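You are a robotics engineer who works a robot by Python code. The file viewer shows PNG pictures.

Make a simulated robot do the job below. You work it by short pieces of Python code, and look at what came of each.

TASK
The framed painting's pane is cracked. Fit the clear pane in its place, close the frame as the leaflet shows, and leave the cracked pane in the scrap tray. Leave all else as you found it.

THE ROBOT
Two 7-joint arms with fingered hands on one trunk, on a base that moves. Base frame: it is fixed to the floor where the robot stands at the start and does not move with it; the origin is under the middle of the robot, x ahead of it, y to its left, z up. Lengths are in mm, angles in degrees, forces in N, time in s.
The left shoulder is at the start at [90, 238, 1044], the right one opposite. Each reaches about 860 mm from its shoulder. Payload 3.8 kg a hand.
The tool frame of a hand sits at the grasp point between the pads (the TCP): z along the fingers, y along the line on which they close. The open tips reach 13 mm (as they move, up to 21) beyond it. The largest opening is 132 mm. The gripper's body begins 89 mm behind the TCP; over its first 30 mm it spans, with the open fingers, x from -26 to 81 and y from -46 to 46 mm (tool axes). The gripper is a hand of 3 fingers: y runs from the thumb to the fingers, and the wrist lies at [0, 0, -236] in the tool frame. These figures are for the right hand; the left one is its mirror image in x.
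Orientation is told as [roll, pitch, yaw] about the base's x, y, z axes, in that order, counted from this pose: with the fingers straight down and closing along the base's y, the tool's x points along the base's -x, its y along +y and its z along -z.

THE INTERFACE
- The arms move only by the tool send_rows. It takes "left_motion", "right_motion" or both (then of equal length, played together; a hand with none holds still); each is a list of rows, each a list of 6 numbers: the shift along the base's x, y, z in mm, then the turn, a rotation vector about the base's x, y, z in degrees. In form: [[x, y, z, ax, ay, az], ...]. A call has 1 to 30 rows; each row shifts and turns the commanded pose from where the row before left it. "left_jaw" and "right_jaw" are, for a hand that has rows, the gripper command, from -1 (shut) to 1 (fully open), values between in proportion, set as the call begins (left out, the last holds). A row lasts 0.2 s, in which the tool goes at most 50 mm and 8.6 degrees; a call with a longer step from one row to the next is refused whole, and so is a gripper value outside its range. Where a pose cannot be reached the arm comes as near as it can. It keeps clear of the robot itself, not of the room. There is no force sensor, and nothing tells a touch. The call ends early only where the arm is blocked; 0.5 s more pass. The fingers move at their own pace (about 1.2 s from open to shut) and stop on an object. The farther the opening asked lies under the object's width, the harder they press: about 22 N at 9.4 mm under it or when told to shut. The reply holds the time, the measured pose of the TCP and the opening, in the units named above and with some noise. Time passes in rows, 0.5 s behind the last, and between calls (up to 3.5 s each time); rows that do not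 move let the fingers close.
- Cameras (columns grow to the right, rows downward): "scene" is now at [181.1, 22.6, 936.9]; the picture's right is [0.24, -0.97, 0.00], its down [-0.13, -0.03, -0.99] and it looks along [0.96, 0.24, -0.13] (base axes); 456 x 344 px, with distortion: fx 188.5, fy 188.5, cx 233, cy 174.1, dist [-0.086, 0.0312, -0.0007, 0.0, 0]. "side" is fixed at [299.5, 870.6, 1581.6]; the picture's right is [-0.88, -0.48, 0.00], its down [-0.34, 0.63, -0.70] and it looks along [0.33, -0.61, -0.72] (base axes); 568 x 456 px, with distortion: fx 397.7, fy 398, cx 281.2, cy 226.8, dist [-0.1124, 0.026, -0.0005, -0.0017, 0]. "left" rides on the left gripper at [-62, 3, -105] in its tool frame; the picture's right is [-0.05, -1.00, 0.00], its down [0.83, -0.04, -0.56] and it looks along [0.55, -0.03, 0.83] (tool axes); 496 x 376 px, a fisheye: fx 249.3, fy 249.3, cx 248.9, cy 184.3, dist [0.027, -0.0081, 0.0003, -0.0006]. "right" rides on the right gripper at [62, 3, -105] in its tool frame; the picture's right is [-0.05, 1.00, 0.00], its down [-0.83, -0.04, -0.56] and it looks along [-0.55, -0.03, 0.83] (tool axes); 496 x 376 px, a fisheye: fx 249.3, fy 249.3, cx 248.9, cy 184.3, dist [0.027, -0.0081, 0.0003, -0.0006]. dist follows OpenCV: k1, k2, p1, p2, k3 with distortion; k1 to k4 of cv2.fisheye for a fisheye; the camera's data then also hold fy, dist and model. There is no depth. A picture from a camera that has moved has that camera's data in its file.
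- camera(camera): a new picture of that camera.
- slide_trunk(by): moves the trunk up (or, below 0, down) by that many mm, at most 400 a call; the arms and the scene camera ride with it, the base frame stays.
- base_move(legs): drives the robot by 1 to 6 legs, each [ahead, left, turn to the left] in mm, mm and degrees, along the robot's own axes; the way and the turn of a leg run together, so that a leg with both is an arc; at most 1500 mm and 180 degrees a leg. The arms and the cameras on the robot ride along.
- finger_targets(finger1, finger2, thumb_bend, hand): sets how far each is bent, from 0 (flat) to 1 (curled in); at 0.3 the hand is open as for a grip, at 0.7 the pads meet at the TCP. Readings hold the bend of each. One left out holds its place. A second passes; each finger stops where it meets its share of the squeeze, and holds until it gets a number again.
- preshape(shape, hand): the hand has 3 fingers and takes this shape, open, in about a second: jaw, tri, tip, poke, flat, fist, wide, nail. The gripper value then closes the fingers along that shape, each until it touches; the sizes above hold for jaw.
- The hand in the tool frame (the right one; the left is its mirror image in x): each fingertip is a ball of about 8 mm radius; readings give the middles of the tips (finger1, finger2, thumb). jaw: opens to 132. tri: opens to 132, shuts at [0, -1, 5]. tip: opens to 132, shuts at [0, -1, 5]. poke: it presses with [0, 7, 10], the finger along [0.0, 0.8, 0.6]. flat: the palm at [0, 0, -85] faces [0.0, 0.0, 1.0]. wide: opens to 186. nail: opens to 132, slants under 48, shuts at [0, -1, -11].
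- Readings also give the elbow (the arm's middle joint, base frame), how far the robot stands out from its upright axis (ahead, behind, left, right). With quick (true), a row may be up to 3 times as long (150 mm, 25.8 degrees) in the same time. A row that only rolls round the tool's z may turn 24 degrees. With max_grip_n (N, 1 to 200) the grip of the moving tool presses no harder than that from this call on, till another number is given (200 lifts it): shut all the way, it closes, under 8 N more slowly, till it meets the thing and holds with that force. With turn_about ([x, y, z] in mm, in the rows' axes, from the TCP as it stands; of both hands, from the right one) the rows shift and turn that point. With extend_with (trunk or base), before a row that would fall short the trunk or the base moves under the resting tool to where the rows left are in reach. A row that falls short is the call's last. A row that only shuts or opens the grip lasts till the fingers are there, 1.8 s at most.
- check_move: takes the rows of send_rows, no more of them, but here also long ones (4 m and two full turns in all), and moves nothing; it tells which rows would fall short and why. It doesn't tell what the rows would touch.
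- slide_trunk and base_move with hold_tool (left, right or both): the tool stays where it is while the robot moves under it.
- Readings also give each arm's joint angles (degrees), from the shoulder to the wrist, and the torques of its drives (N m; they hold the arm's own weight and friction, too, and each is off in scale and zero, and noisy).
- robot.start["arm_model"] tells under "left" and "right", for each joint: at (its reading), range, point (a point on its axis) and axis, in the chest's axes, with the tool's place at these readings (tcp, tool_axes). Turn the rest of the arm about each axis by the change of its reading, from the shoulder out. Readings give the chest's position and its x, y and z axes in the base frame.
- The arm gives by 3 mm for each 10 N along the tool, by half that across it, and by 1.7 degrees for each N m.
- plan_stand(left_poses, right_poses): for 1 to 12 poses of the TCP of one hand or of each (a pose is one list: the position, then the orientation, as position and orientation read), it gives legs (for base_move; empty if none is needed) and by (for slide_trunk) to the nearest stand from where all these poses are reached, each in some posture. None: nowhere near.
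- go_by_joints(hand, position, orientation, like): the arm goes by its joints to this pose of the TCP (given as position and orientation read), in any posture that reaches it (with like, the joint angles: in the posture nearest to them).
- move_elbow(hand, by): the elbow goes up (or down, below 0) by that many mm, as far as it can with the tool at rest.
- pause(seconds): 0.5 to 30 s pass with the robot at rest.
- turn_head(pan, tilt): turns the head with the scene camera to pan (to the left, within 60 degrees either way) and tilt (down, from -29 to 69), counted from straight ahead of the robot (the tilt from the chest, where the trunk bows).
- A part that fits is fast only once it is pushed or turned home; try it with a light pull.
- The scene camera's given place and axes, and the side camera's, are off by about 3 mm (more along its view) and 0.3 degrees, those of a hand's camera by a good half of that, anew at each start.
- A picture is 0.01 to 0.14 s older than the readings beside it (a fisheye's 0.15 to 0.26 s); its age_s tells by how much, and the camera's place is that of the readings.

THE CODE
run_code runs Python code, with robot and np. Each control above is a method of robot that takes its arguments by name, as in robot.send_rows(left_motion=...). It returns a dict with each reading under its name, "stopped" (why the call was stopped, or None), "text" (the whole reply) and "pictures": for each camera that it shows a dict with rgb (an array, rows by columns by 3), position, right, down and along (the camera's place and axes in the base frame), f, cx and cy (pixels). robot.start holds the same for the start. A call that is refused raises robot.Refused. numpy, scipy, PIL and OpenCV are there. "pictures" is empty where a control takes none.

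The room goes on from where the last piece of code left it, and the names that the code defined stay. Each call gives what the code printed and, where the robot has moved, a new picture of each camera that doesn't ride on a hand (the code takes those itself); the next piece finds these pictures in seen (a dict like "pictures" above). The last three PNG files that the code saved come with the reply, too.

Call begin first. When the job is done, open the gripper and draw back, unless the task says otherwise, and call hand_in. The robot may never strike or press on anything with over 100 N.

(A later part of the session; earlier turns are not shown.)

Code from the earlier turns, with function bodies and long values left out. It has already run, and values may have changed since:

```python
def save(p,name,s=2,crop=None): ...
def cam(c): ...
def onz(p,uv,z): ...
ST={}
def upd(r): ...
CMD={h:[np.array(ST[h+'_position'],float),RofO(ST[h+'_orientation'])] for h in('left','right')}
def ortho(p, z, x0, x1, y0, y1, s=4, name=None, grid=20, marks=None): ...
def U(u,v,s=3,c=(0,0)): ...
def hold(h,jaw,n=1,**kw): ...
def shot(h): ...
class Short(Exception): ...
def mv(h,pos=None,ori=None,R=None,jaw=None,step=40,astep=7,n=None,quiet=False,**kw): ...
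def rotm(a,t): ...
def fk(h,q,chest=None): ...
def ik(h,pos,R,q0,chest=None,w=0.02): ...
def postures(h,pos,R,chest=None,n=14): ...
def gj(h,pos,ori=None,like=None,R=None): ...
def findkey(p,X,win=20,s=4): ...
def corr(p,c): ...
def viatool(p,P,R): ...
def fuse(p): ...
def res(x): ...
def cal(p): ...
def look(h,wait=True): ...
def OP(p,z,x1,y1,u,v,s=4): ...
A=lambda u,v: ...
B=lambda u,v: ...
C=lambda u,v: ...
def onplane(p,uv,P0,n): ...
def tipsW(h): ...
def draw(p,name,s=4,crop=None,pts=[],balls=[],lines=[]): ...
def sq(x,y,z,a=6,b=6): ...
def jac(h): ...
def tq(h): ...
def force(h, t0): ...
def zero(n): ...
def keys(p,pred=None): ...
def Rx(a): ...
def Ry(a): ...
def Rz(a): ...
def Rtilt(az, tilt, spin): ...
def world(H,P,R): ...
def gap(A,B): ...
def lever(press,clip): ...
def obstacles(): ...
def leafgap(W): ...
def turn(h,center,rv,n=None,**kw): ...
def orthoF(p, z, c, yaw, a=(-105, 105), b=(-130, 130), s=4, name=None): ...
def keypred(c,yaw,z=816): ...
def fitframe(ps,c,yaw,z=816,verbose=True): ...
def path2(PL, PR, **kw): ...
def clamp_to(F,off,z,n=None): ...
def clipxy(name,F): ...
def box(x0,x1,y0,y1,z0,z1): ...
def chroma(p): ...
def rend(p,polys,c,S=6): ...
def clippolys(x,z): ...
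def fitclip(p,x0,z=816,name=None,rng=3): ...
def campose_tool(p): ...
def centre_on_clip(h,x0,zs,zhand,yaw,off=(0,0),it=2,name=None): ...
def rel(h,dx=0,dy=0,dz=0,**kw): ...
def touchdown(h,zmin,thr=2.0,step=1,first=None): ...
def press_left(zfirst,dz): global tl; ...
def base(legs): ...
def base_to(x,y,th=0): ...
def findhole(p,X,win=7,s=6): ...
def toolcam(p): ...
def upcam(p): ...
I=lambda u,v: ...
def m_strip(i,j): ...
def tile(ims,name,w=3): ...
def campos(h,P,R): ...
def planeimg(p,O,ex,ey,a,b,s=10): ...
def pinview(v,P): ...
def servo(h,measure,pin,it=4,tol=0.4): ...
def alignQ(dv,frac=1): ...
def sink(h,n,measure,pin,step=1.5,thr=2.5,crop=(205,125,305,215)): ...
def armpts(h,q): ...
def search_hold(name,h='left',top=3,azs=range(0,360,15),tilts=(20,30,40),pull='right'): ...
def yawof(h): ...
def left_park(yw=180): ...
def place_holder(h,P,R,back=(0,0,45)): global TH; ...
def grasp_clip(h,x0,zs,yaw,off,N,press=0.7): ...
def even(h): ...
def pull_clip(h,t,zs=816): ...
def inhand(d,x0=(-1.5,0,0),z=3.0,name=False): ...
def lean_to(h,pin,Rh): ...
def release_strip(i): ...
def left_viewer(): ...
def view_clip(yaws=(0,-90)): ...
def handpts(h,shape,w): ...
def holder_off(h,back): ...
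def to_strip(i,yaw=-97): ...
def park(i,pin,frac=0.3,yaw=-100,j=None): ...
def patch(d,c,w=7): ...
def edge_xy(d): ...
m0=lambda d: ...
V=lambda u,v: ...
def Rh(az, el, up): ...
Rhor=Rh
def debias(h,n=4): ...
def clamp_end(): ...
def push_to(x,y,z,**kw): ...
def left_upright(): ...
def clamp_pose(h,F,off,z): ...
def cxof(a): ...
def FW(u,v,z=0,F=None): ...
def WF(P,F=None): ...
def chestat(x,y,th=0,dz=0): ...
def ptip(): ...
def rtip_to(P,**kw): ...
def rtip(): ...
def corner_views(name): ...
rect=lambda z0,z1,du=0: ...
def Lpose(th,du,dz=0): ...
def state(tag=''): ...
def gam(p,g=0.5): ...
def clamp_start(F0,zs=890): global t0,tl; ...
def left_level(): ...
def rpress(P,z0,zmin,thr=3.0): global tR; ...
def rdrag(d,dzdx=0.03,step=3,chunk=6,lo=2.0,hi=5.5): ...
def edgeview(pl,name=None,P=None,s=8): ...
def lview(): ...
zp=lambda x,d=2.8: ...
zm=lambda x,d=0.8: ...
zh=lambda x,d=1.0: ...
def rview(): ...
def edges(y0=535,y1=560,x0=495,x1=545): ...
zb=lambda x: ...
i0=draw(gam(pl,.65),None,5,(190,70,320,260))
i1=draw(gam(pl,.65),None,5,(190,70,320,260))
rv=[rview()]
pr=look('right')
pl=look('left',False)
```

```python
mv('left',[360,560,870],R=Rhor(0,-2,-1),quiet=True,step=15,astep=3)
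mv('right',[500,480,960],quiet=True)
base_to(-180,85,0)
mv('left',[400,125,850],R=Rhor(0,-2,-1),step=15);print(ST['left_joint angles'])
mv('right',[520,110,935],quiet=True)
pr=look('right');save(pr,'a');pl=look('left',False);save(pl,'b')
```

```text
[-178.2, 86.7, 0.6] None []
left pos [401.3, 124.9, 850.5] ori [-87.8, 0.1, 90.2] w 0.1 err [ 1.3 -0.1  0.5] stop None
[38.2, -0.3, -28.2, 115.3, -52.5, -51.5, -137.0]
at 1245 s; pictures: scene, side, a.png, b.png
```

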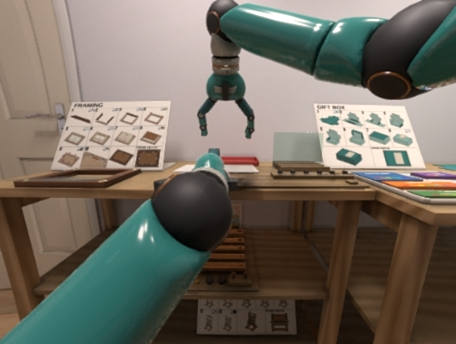

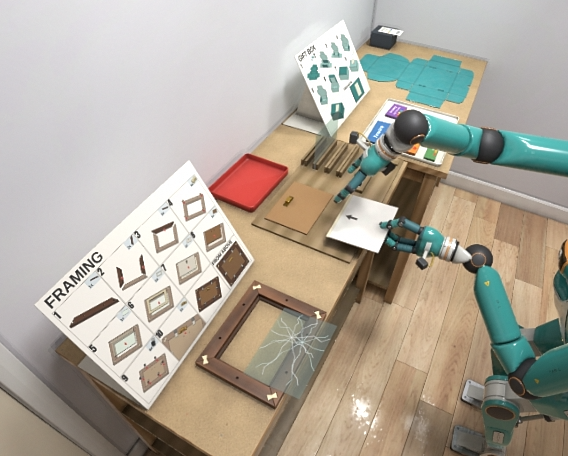

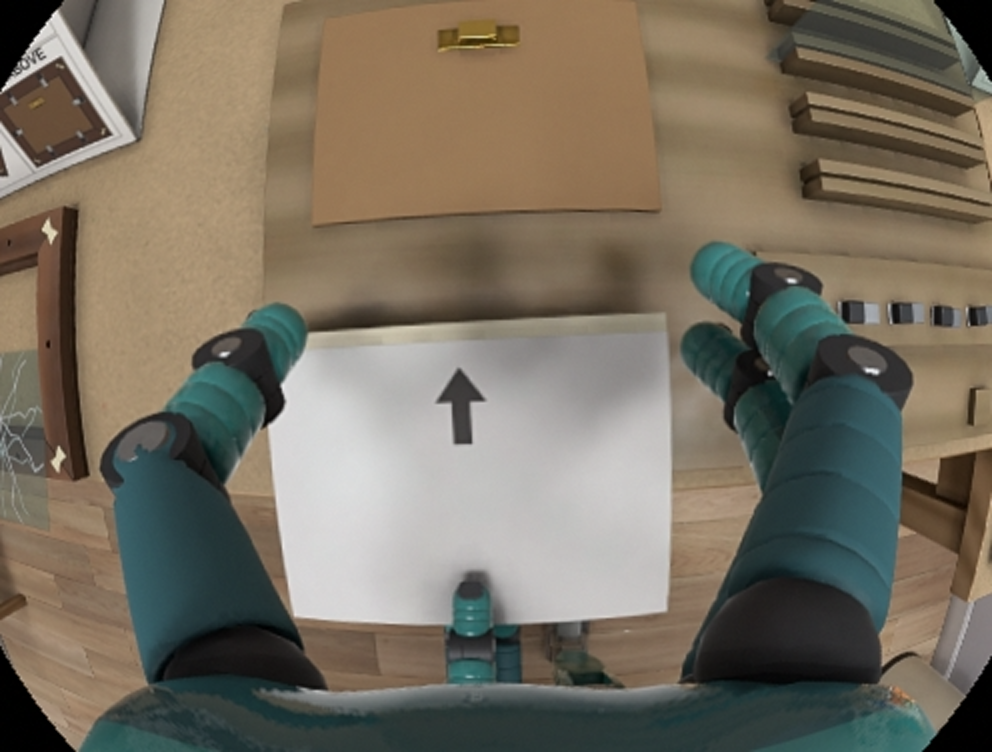

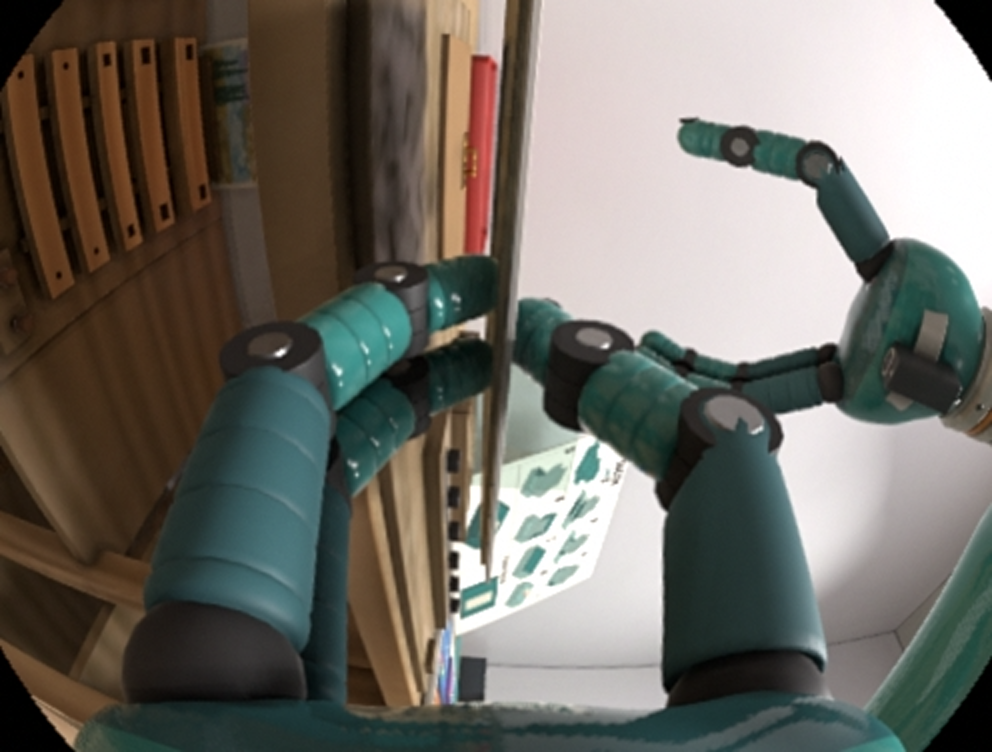

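```python
mv('left',[409,125,820],R=Rhor(0,-1.5,-1),step=8,quiet=True);ims=[]
def lv(): return draw(gam(look('left'),.65),None,4,(190,0,320,280))
tL=tq('left')
for z in(814,811):
    mv('left',[409,125,z],step=2,quiet=True);ims.append(lv());print(ST['left_position'],force('left',tL))
tile(ims,'a',2)
```

```text
[408.3, 125.1, 813.1] [ 0.73 -0.15  0.36]
[409.9, 122.8, 811.8] [0.63 0.05 0.22]
at 1249 s; pictures: scene, side, a.png
```

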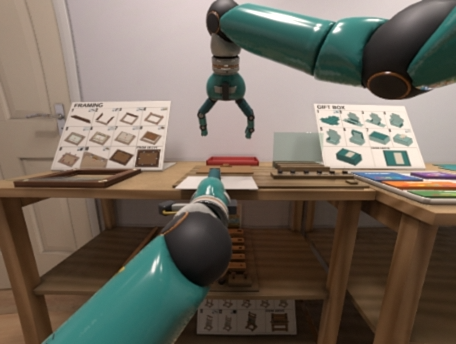

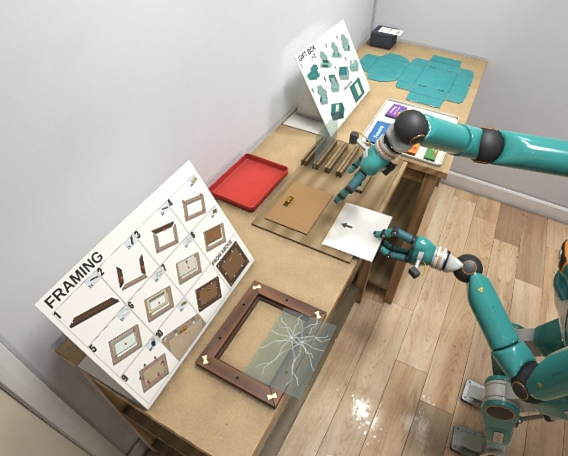

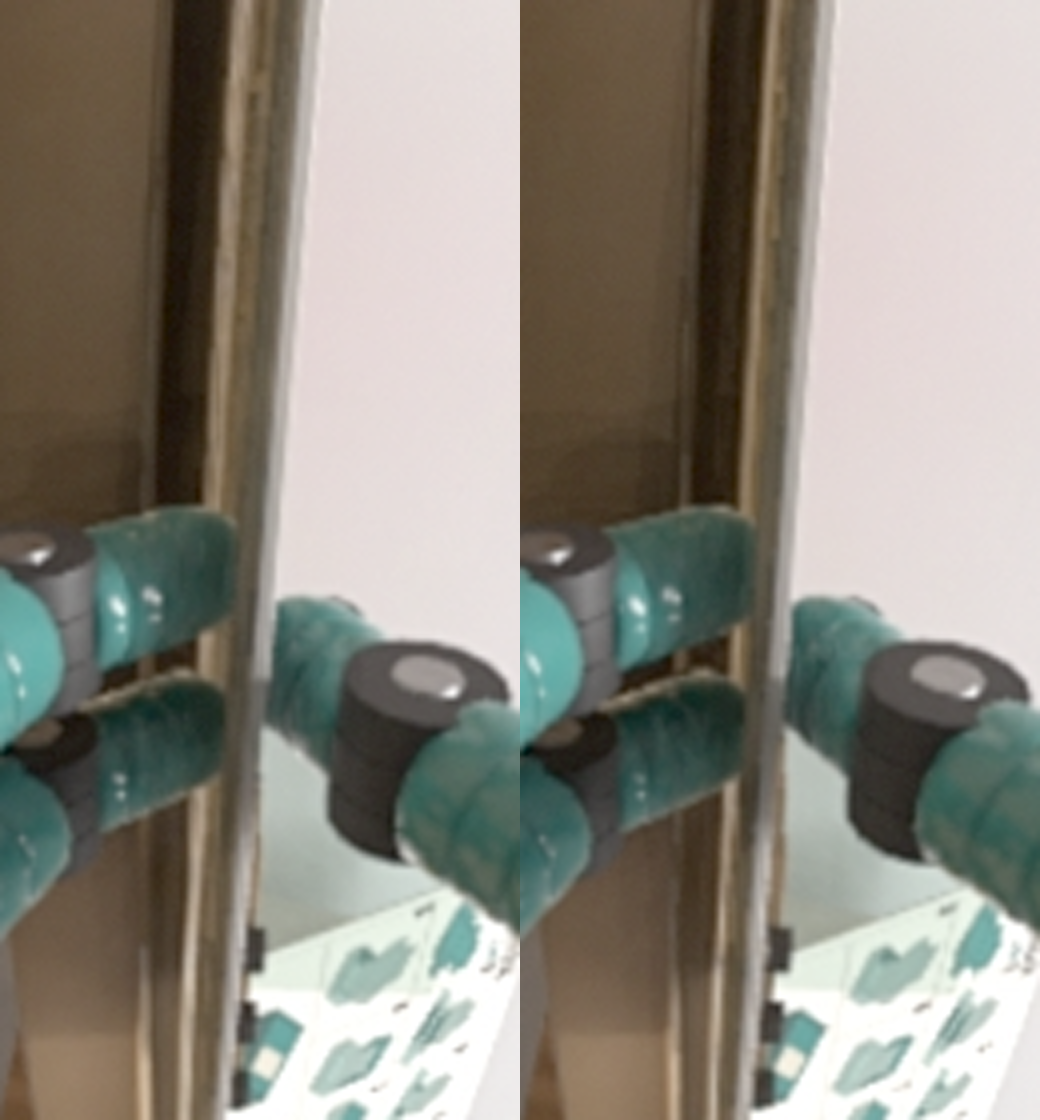

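```python
rel('left',dz=-1.2);hold('left',-0.6,2);PARKL=CMD['left'][0].copy()
i0=lv()
rel('left',dx=-55,step=10)
pr=look('right');save(pr,'a');ortho(pr,811.5,380,560,10,240,4,'b',10)
```

```text
at 1254 s; pictures: scene, side, a.png, b.png
```

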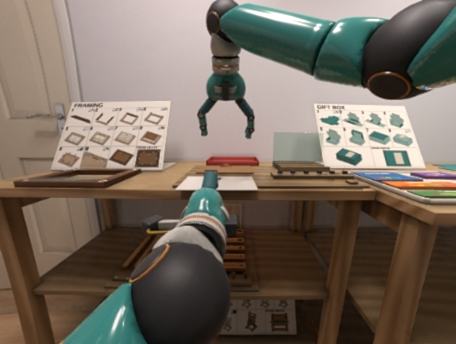

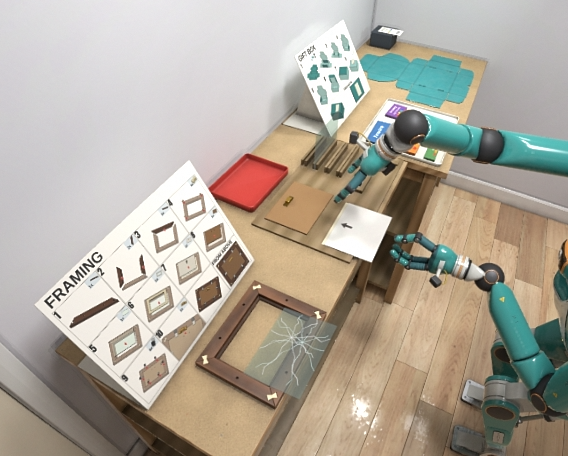

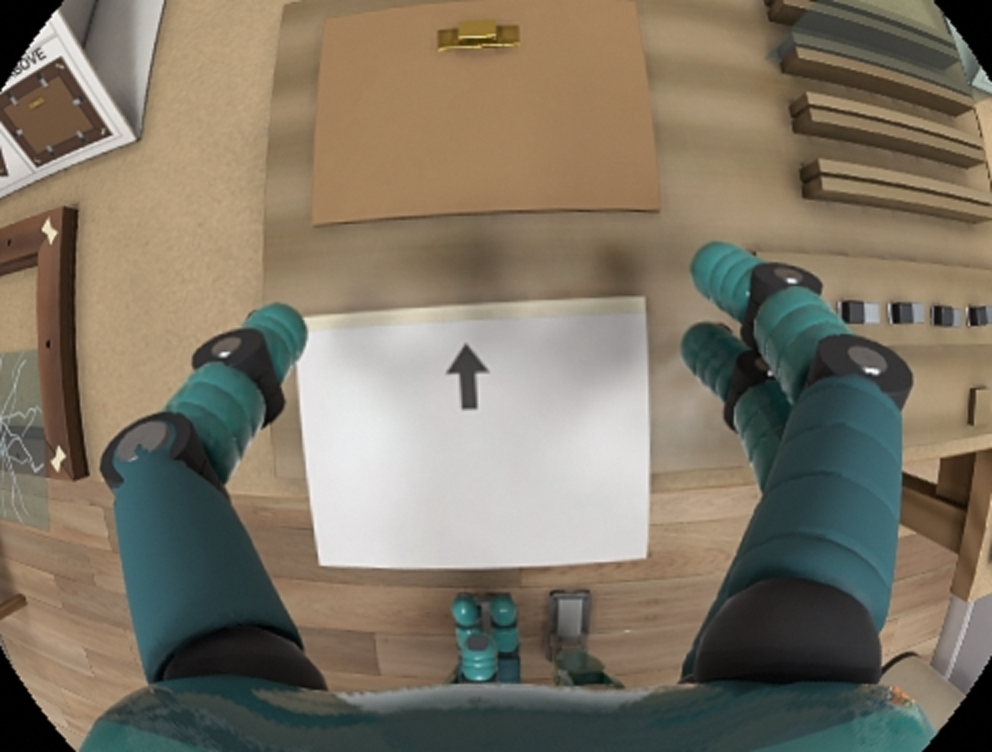

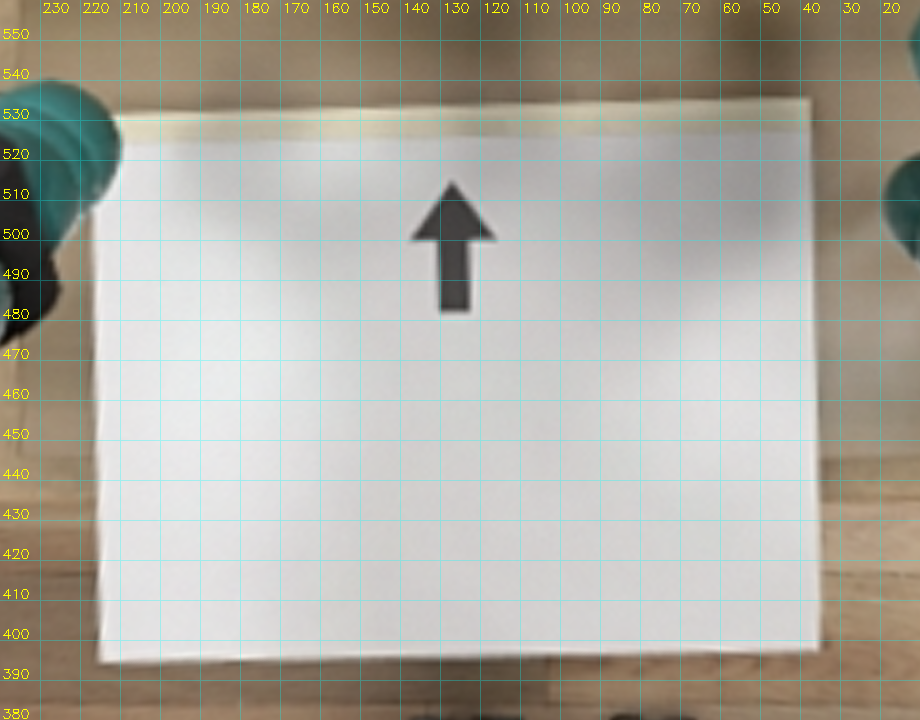

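```python
mv('left',[340,125,840],R=Rhor(0,-10,-1),quiet=True)
base_to(-180,482,0)
mv('left',[345,521.5,836],R=Rhor(0,-10,-1),quiet=True);debias('left');mv('left',[345,521.5,836],quiet=True)
mv('right',[500,505,925],R=Rtilt(180,30,180),quiet=True)
pr=look('right');pl=look('left',False)
ortho(pr,822,380,560,400,640,4,'b',10)
zb=lambda x:816+(463.5-x)*11/(526.4-463.5)
L=[[[x,431.5,zb(x)+d],[x,611.5,zb(x)+d]] for x,d in((398.3,0),)]+[[[435.5,403,816],[435.5,640,816]]]
draw(gam(pl,.65),'a',5,(190,0,320,260),lines=L)
```

```text
[-178.2, 484.7, 0.3] None []
left bias [ 0.47 -1.03  0.03]
at 1265 s; pictures: scene, side, b.png, a.png
```

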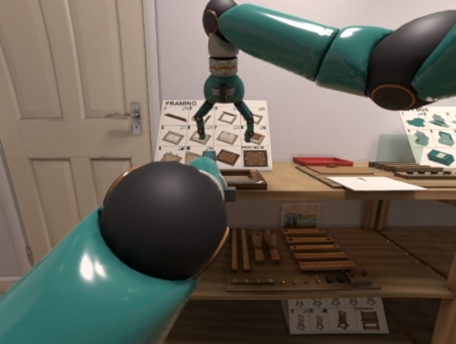

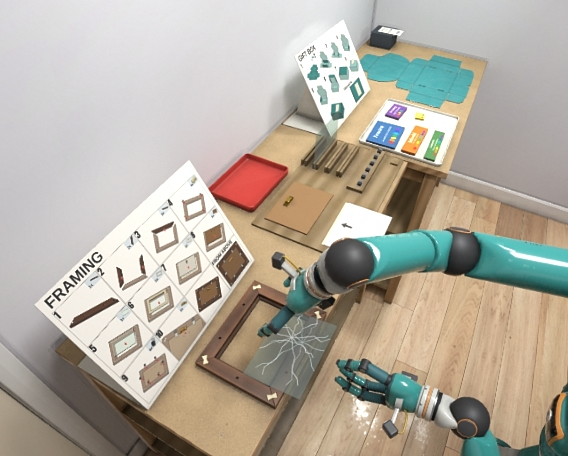

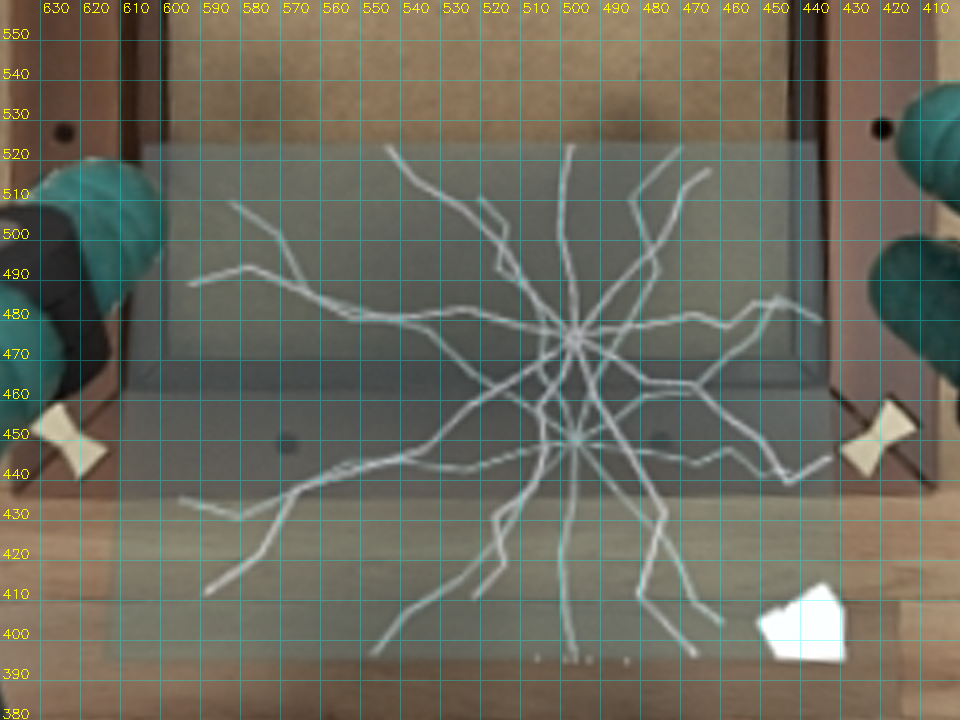

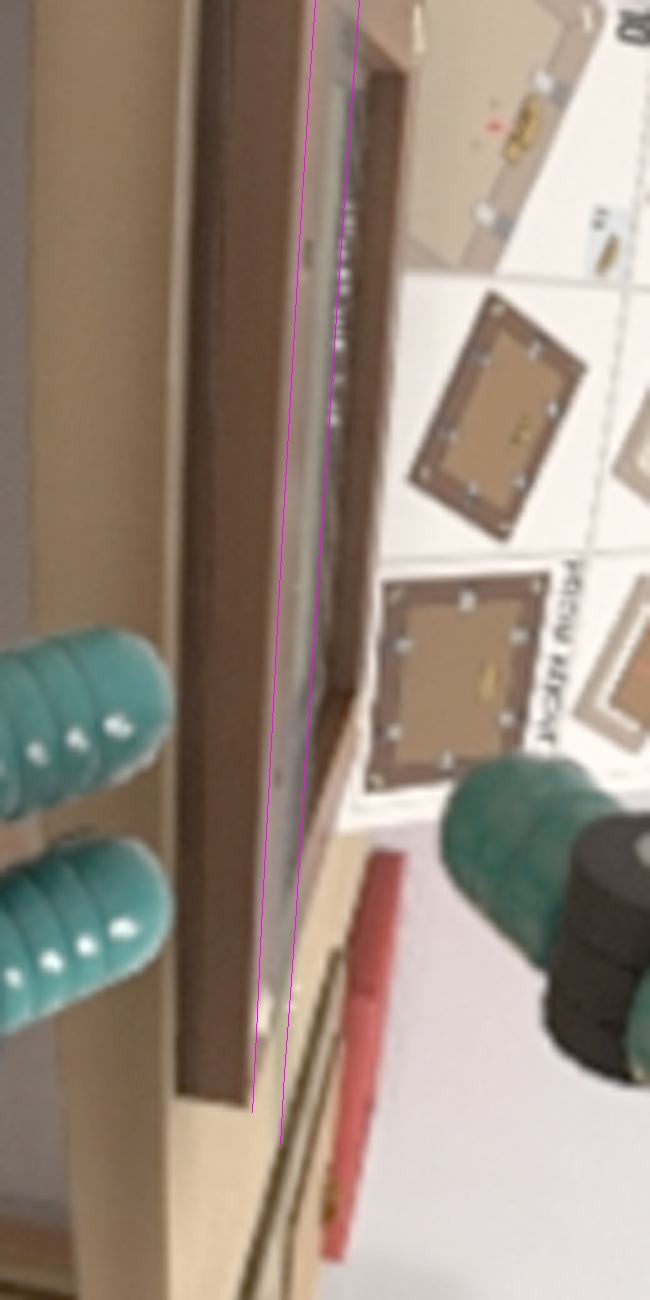

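```python
mv('left',[375,521.5,832],quiet=True,step=15);mv('left',[403.3,521.5,827.0],step=8);hold('left',-0.8,1)
pl=look('left');i0=draw(gam(pl,.65),None,5,(190,70,320,260))
hold('left',-1,2,max_grip_n=20)
pl=look('left');i1=draw(gam(pl,.65),None,5,(190,70,320,260));print(ST['left_fingertips'],ST['left_width'])
tL=tq('left')
rel('left',dx=-1,dz=6,step=2);rel('left',dx=-3,dz=20,step=4);print(force('left',tL))
pl=look('left');i2=draw(gam(pl,.65),None,5,(190,70,320,260));tile([i0,i1,i2],'a',3)
pr=look('right',False);save(pr,'b')
```

```text
left pos [404.8, 521.7, 825.3] ori [-79.9, 0.2, 89.8] w 26.6 err [ 1.5  0.2 -1.7] stop None
[[-11.8, 7.0, 4.8], [11.9, 7.6, 5.5], [0.1, -6.8, 3.1]] 0.0
[ 1.09 -0.59  0.23]
at 1274 s; pictures: scene, side, a.png, b.png
```

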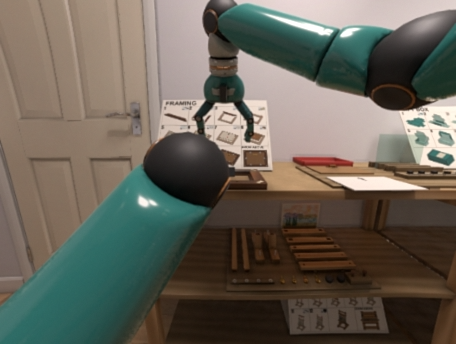

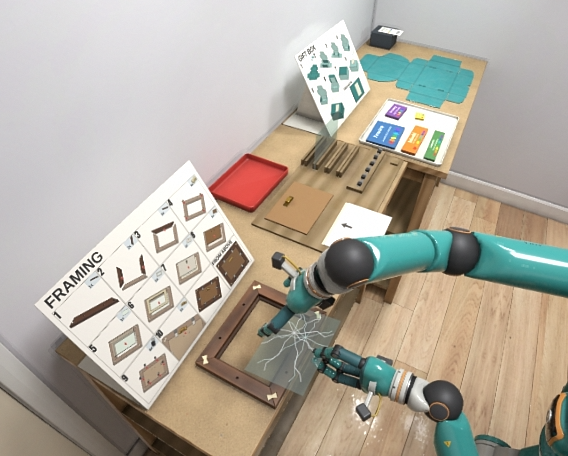

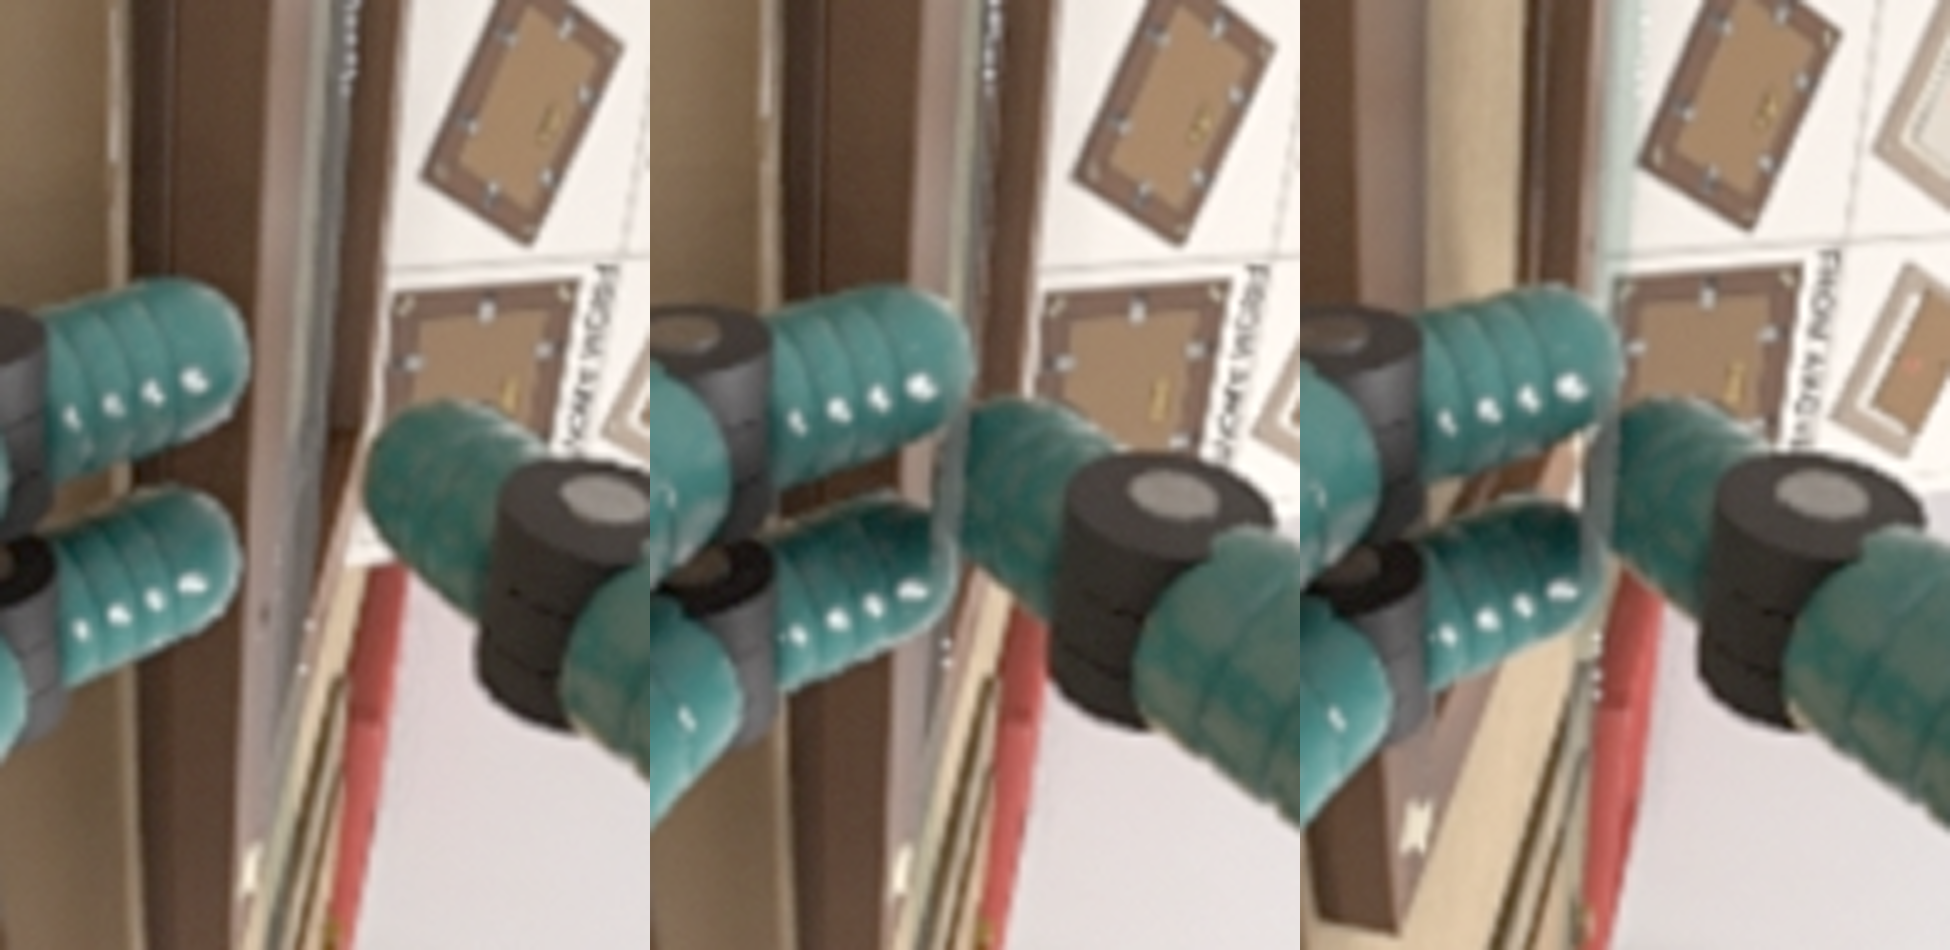

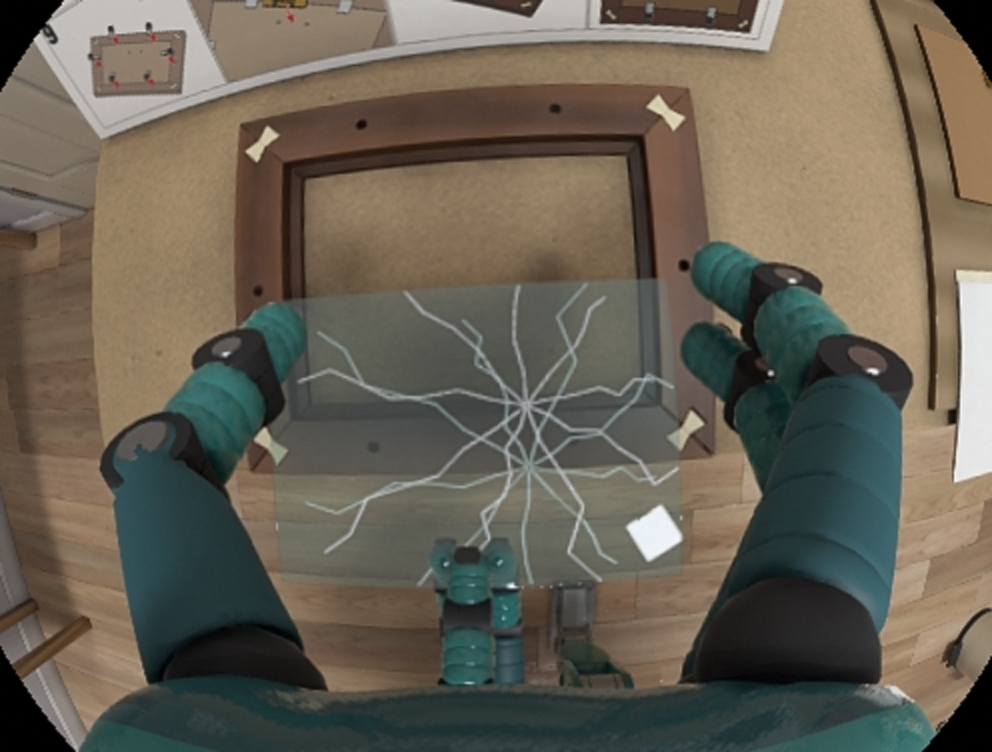

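```python
mv('right',[450,300,1000],quiet=True);mv('right',[300,190,1020],R=Rtilt(180,5,180),quiet=True)
for sp in(-120,-60,0,60,90): mv('right',R=Rtilt(180,5,sp),quiet=True,astep=20)
print(ST['right_joint angles'])
mv('left',[380,600,910],R=Rhor(0,-20,-1),quiet=True,step=20,astep=4)
mv('left',[370,640,950],R=Rhor(0,-40,-1),quiet=True,step=20,astep=4)
upd(robot.move_elbow(hand='left',by=300));print(ST['left_joint angles'],ST['left_elbow'])
q=np.array(ST['left_joint angles'],float)
for bx,by in((60,-60),(60,-120),(90,-100)):
    ch=chestat(bx,by);print('--',bx,by);q1=q
    for P,el in(([700,93,950],-40),([800,93,870],-35),([783,93,835],-50),([770,93,830],-85),([681,-143,925],-90),([681,-143,990],-90)):
        q1,e,m=ik('left',np.array(P,float),Rhor(0,el,-1),q1,ch);print(P,el,q1.round(),'%.1f %.0f'%(e,m),fk('left',q1,ch)[2][3].round())
```

```text
[112.7, 86.4, -49.0, 105.1, 105.8, -110.3, -129.7]
[169.3, 63.2, -137.6, 134.7, 51.2, -55.0, -62.9] [102.2, 857.6, 1288.6]
-- 60 -60
[700, 93, 950] -40 [135.  70. -99. 116.  54. -66. -91.] 0.0 28 [ 396.  357. 1170.]
[800, 93, 870] -35 [ 107.   59.  -79.   95.   35.  -61. -101.] 0.0 49 [ 435.  334. 1049.]
[783, 93, 835] -50 [ 109.   56.  -79.   88.   55.  -63. -112.] 0.0 52 [ 442.  321. 1054.]
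[770, 93, 830] -85 [ 117.   37.  -77.   40.   91.  -86. -151.] 0.0 21 [ 474.  210. 1064.]
[681, -143, 925] -90 [ 134.    4.  -75.   12.   95.  -98. -143.] 1.6 10 [ 427.   12. 1112.]
[681, -143, 990] -90 [ 139.    5.  -68.   11.   90. -103. -143.] 9.8 9 [ 419.   14. 1146.]
-- 60 -120
[700, 93, 950] -40 [ 124.   80.  -87.  118.   53.  -65. -101.] 0.0 26 [ 364.  346. 1138.]
[800, 93, 870] -35 [ 103.   66.  -76.   97.   37.  -56. -105.] 0.0 47 [ 409.  314. 1048.]
[783, 93, 835] -50 [ 107.   64.  -79.   90.   57.  -59. -117.] 0.0 54 [ 419.  300. 1058.]
[770, 93, 830] -85 [ 115.   44.  -77.   44.   92.  -85. -155.] 0.0 17 [ 467.  192. 1065.]
[681, -143, 925] -90 [ 131.   24.  -81.   44.  102.  -96. -131.] 0.0 19 [ 464.   60. 1125.]
[681, -143, 990] -90 [ 137.   21.  -80.   33.  103. -102. -137.] 0.0 13 [ 450.   34. 1156.]
-- 90 -100
[700, 93, 950] -40 [ 135.   79. -100.  124.   52.  -65.  -92.] 0.1 20 [ 392.  356. 1168.]
[800, 93, 870] -35 [105.  67. -78. 104.  34. -61. -99.] 0.0 40 [ 438.  335. 1056.]
[783, 93, 835] -50 [ 107.   65.  -78.   98.   54.  -63. -111.] 0.0 46 [ 446.  324. 1059.]
[770, 93, 830] -85 [ 115.   50.  -80.   59.   93.  -84. -145.] 0.0 27 [ 489.  239. 1073.]
[681, -143, 925] -90 [ 132.   26.  -81.   54.  104.  -94. -123.] 0.0 21 [ 494.   89. 1132.]
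[681, -143, 990] -90 [ 138.   24.  -81.   45.  107. -100. -127.] 0.0 15 [ 482.   71. 1164.]
at 1290 s; pictures: scene, side
```

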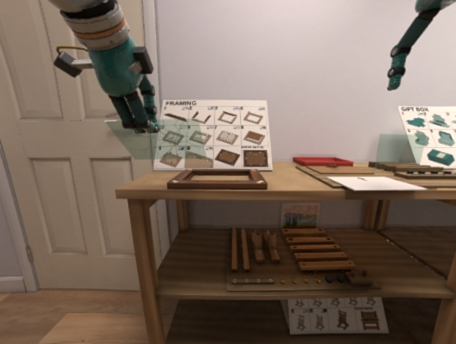

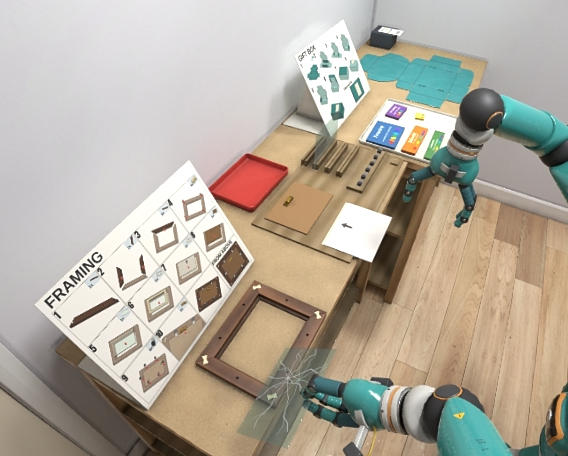

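```python
upd(robot.move_elbow(hand='left',by=-130));print(ST['left_joint angles'],ST['left_elbow'])
base_to(-178,-100,0)
upd(robot.turn_head(pan=-15,tilt=35));ps=cam('scene');save(ps,'a',3);print(ST['stands out'])
```

```text
[129.6, 75.2, -89.0, 135.6, 52.0, -79.3, -83.3] [139.2, 931.7, 1157.5]
[-178.1, -92.9, -0.7] None []
[568.0, 280.0, 513.0, 565.0]
at 1298 s; pictures: scene, side, a.png
```

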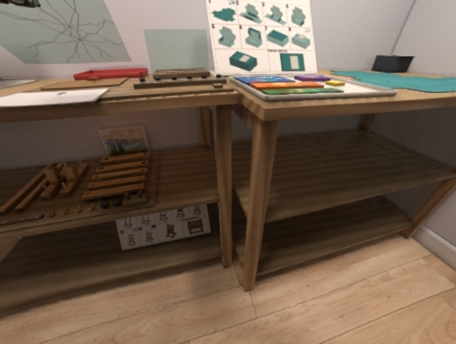

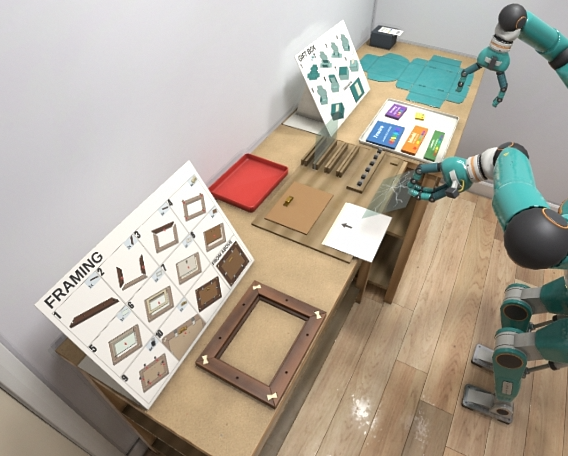

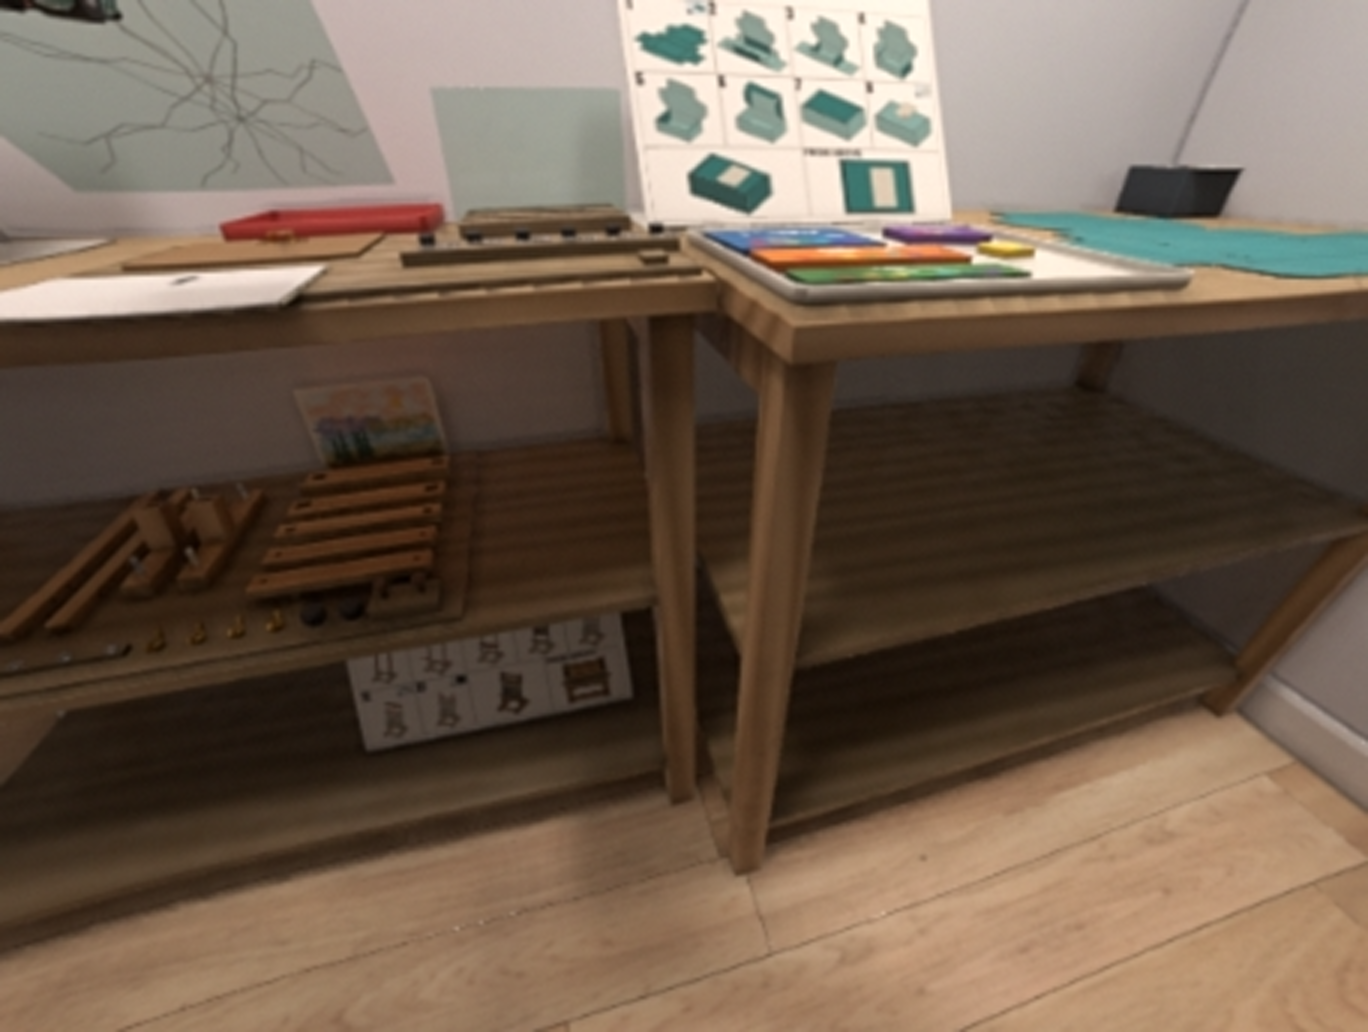

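```python
print('corner',onz(ps,[U(792,322)],800.5),'leg foot',onz(ps,[U(745,872)],0),'t1 corner',onz(ps,[U(718,283)],800.5))
pd=cam('side');save(pd,'a',4,(400,150,568,440))
print('toes',onz(pd,[(462,402),(472,356)],10))
for z in(350,400,450): print('knee',z,onz(pd,[(516,338),(503,300)],z))
upd(robot.turn_head(pan=0,tilt=12))
```

```text
corner [[ 306.51 -263.29  800.5 ]] leg foot [[ 332.43 -283.24    0.  ]] t1 corner [[ 421.03 -252.44  800.5 ]]
toes [[ -70.66   39.51   10.  ]
 [ -66.78 -182.12   10.  ]]
knee 350 [[-120.11  -96.57  350.  ]
 [ -53.43 -243.22  350.  ]]
knee 400 [[-103.07  -57.31  400.  ]
 [ -39.1  -198.    400.  ]]
knee 450 [[ -86.04  -18.04  450.  ]
 [ -24.77 -152.79  450.  ]]
at 1300 s; pictures: scene, side, a.png
```

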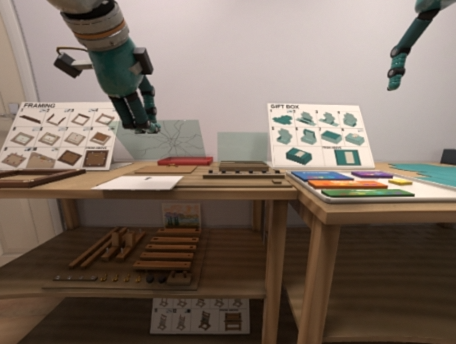

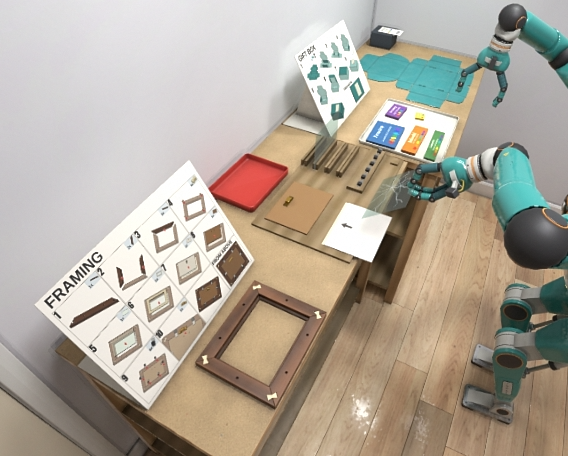

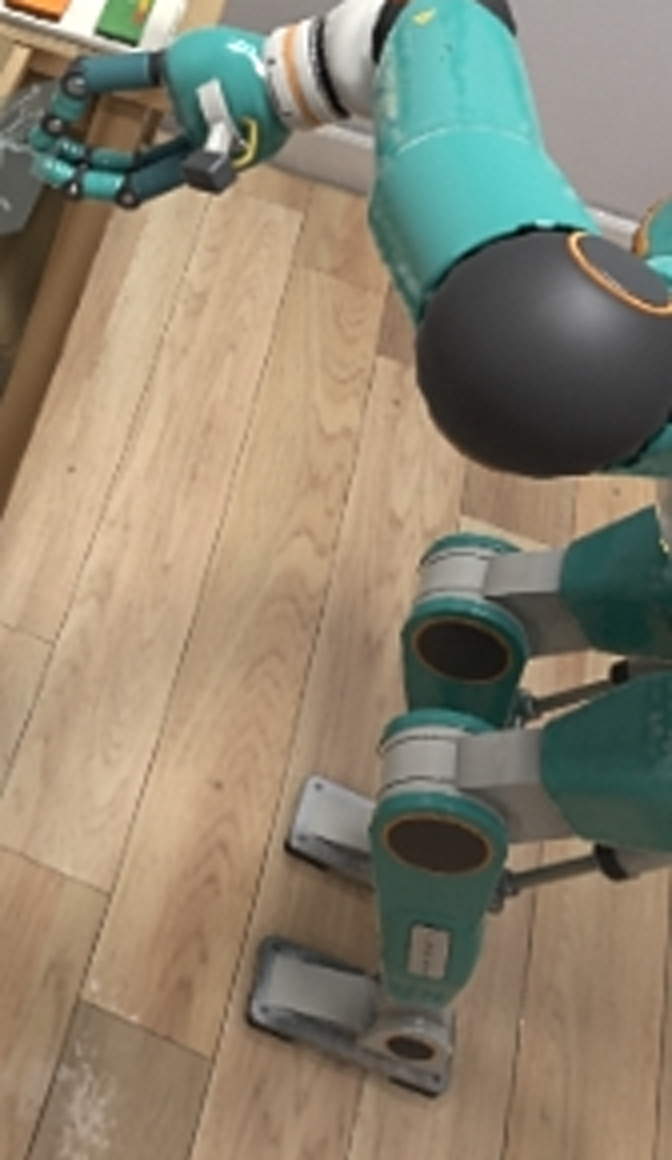

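```python
mv('left',[370,105,960],R=Rhor(0,-40,-1),quiet=True)
base_to(68,-100,0)
mv('left',[700,93,950],R=Rhor(0,-40,-1),step=20);debias('left')
pl=look('left');save(pl,'a')
ortho(pl,819.5,730,940,-40,220,4,'b',10)
```

```text
[57.6, -99.7, 0.1] None []
left pos [698.8, 92.9, 949.5] ori [-49.8, 0.0, 89.9] w 0.0 err [-1.2 -0.1 -0.5] stop None
left bias [-0.18  0.02 -1.22]
at 1307 s; pictures: scene, side, a.png, b.png
```

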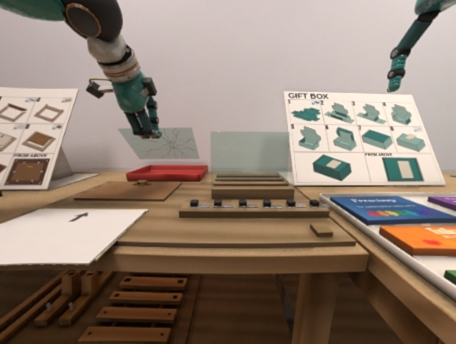

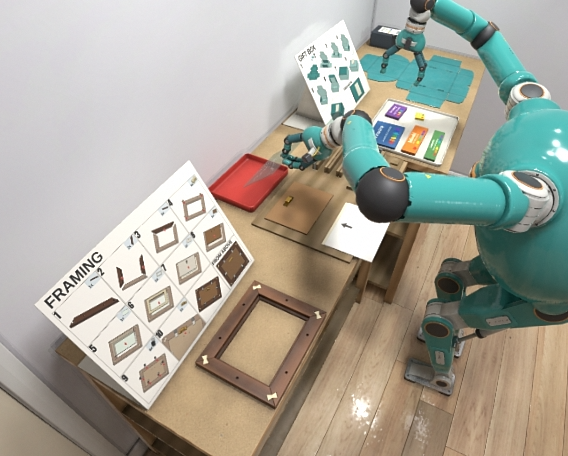

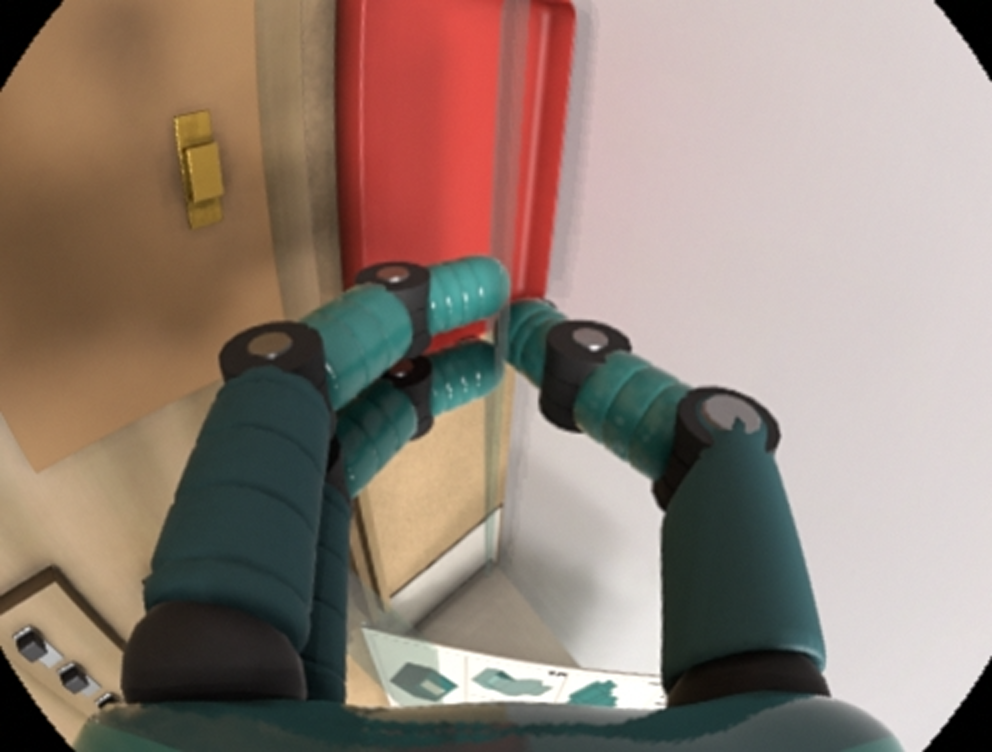

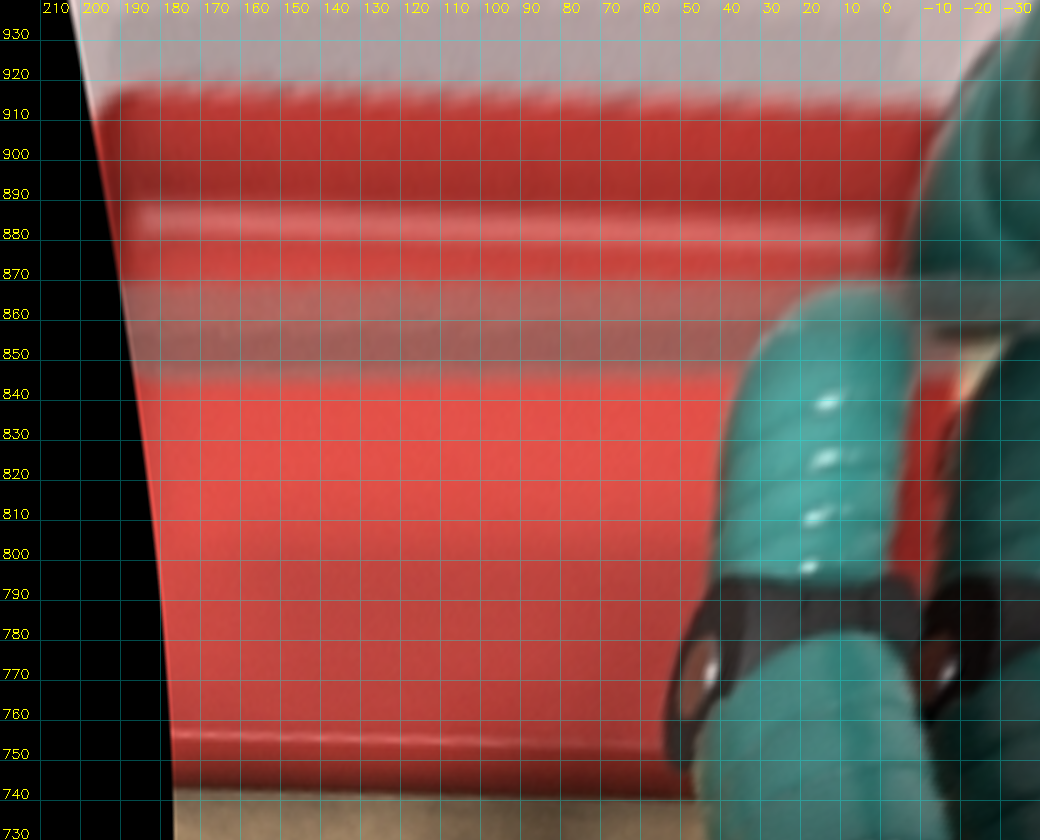

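```python
AZ=-1.2
mv('left',[785,94,900],R=Rhor(AZ,-25,-1),step=15,astep=3,quiet=True)
mv('left',[789,94,868],step=8,quiet=True);tL=tq('left')
ims=[]
for z in(864,861,858):
    mv('left',[789,94,z],step=2,quiet=True);print(ST['left_position'],force('left',tL),ST['left_joint torques'][4:]);ims.append(lv())
tile(ims,'a',3);save(look('left',False),'b')
```

```text
[789.1, 93.1, 865.6] [-5.28  1.51  2.57] [-0.74, -0.16, -0.04]
[787.6, 94.7, 862.6] [-0.9   0.04  0.24] [-0.87, -0.14, 0.05]
[787.9, 93.6, 859.2] [-1.61  0.28  0.42] [-0.88, -0.14, 0.06]
at 1315 s; pictures: scene, side, a.png, b.png
```

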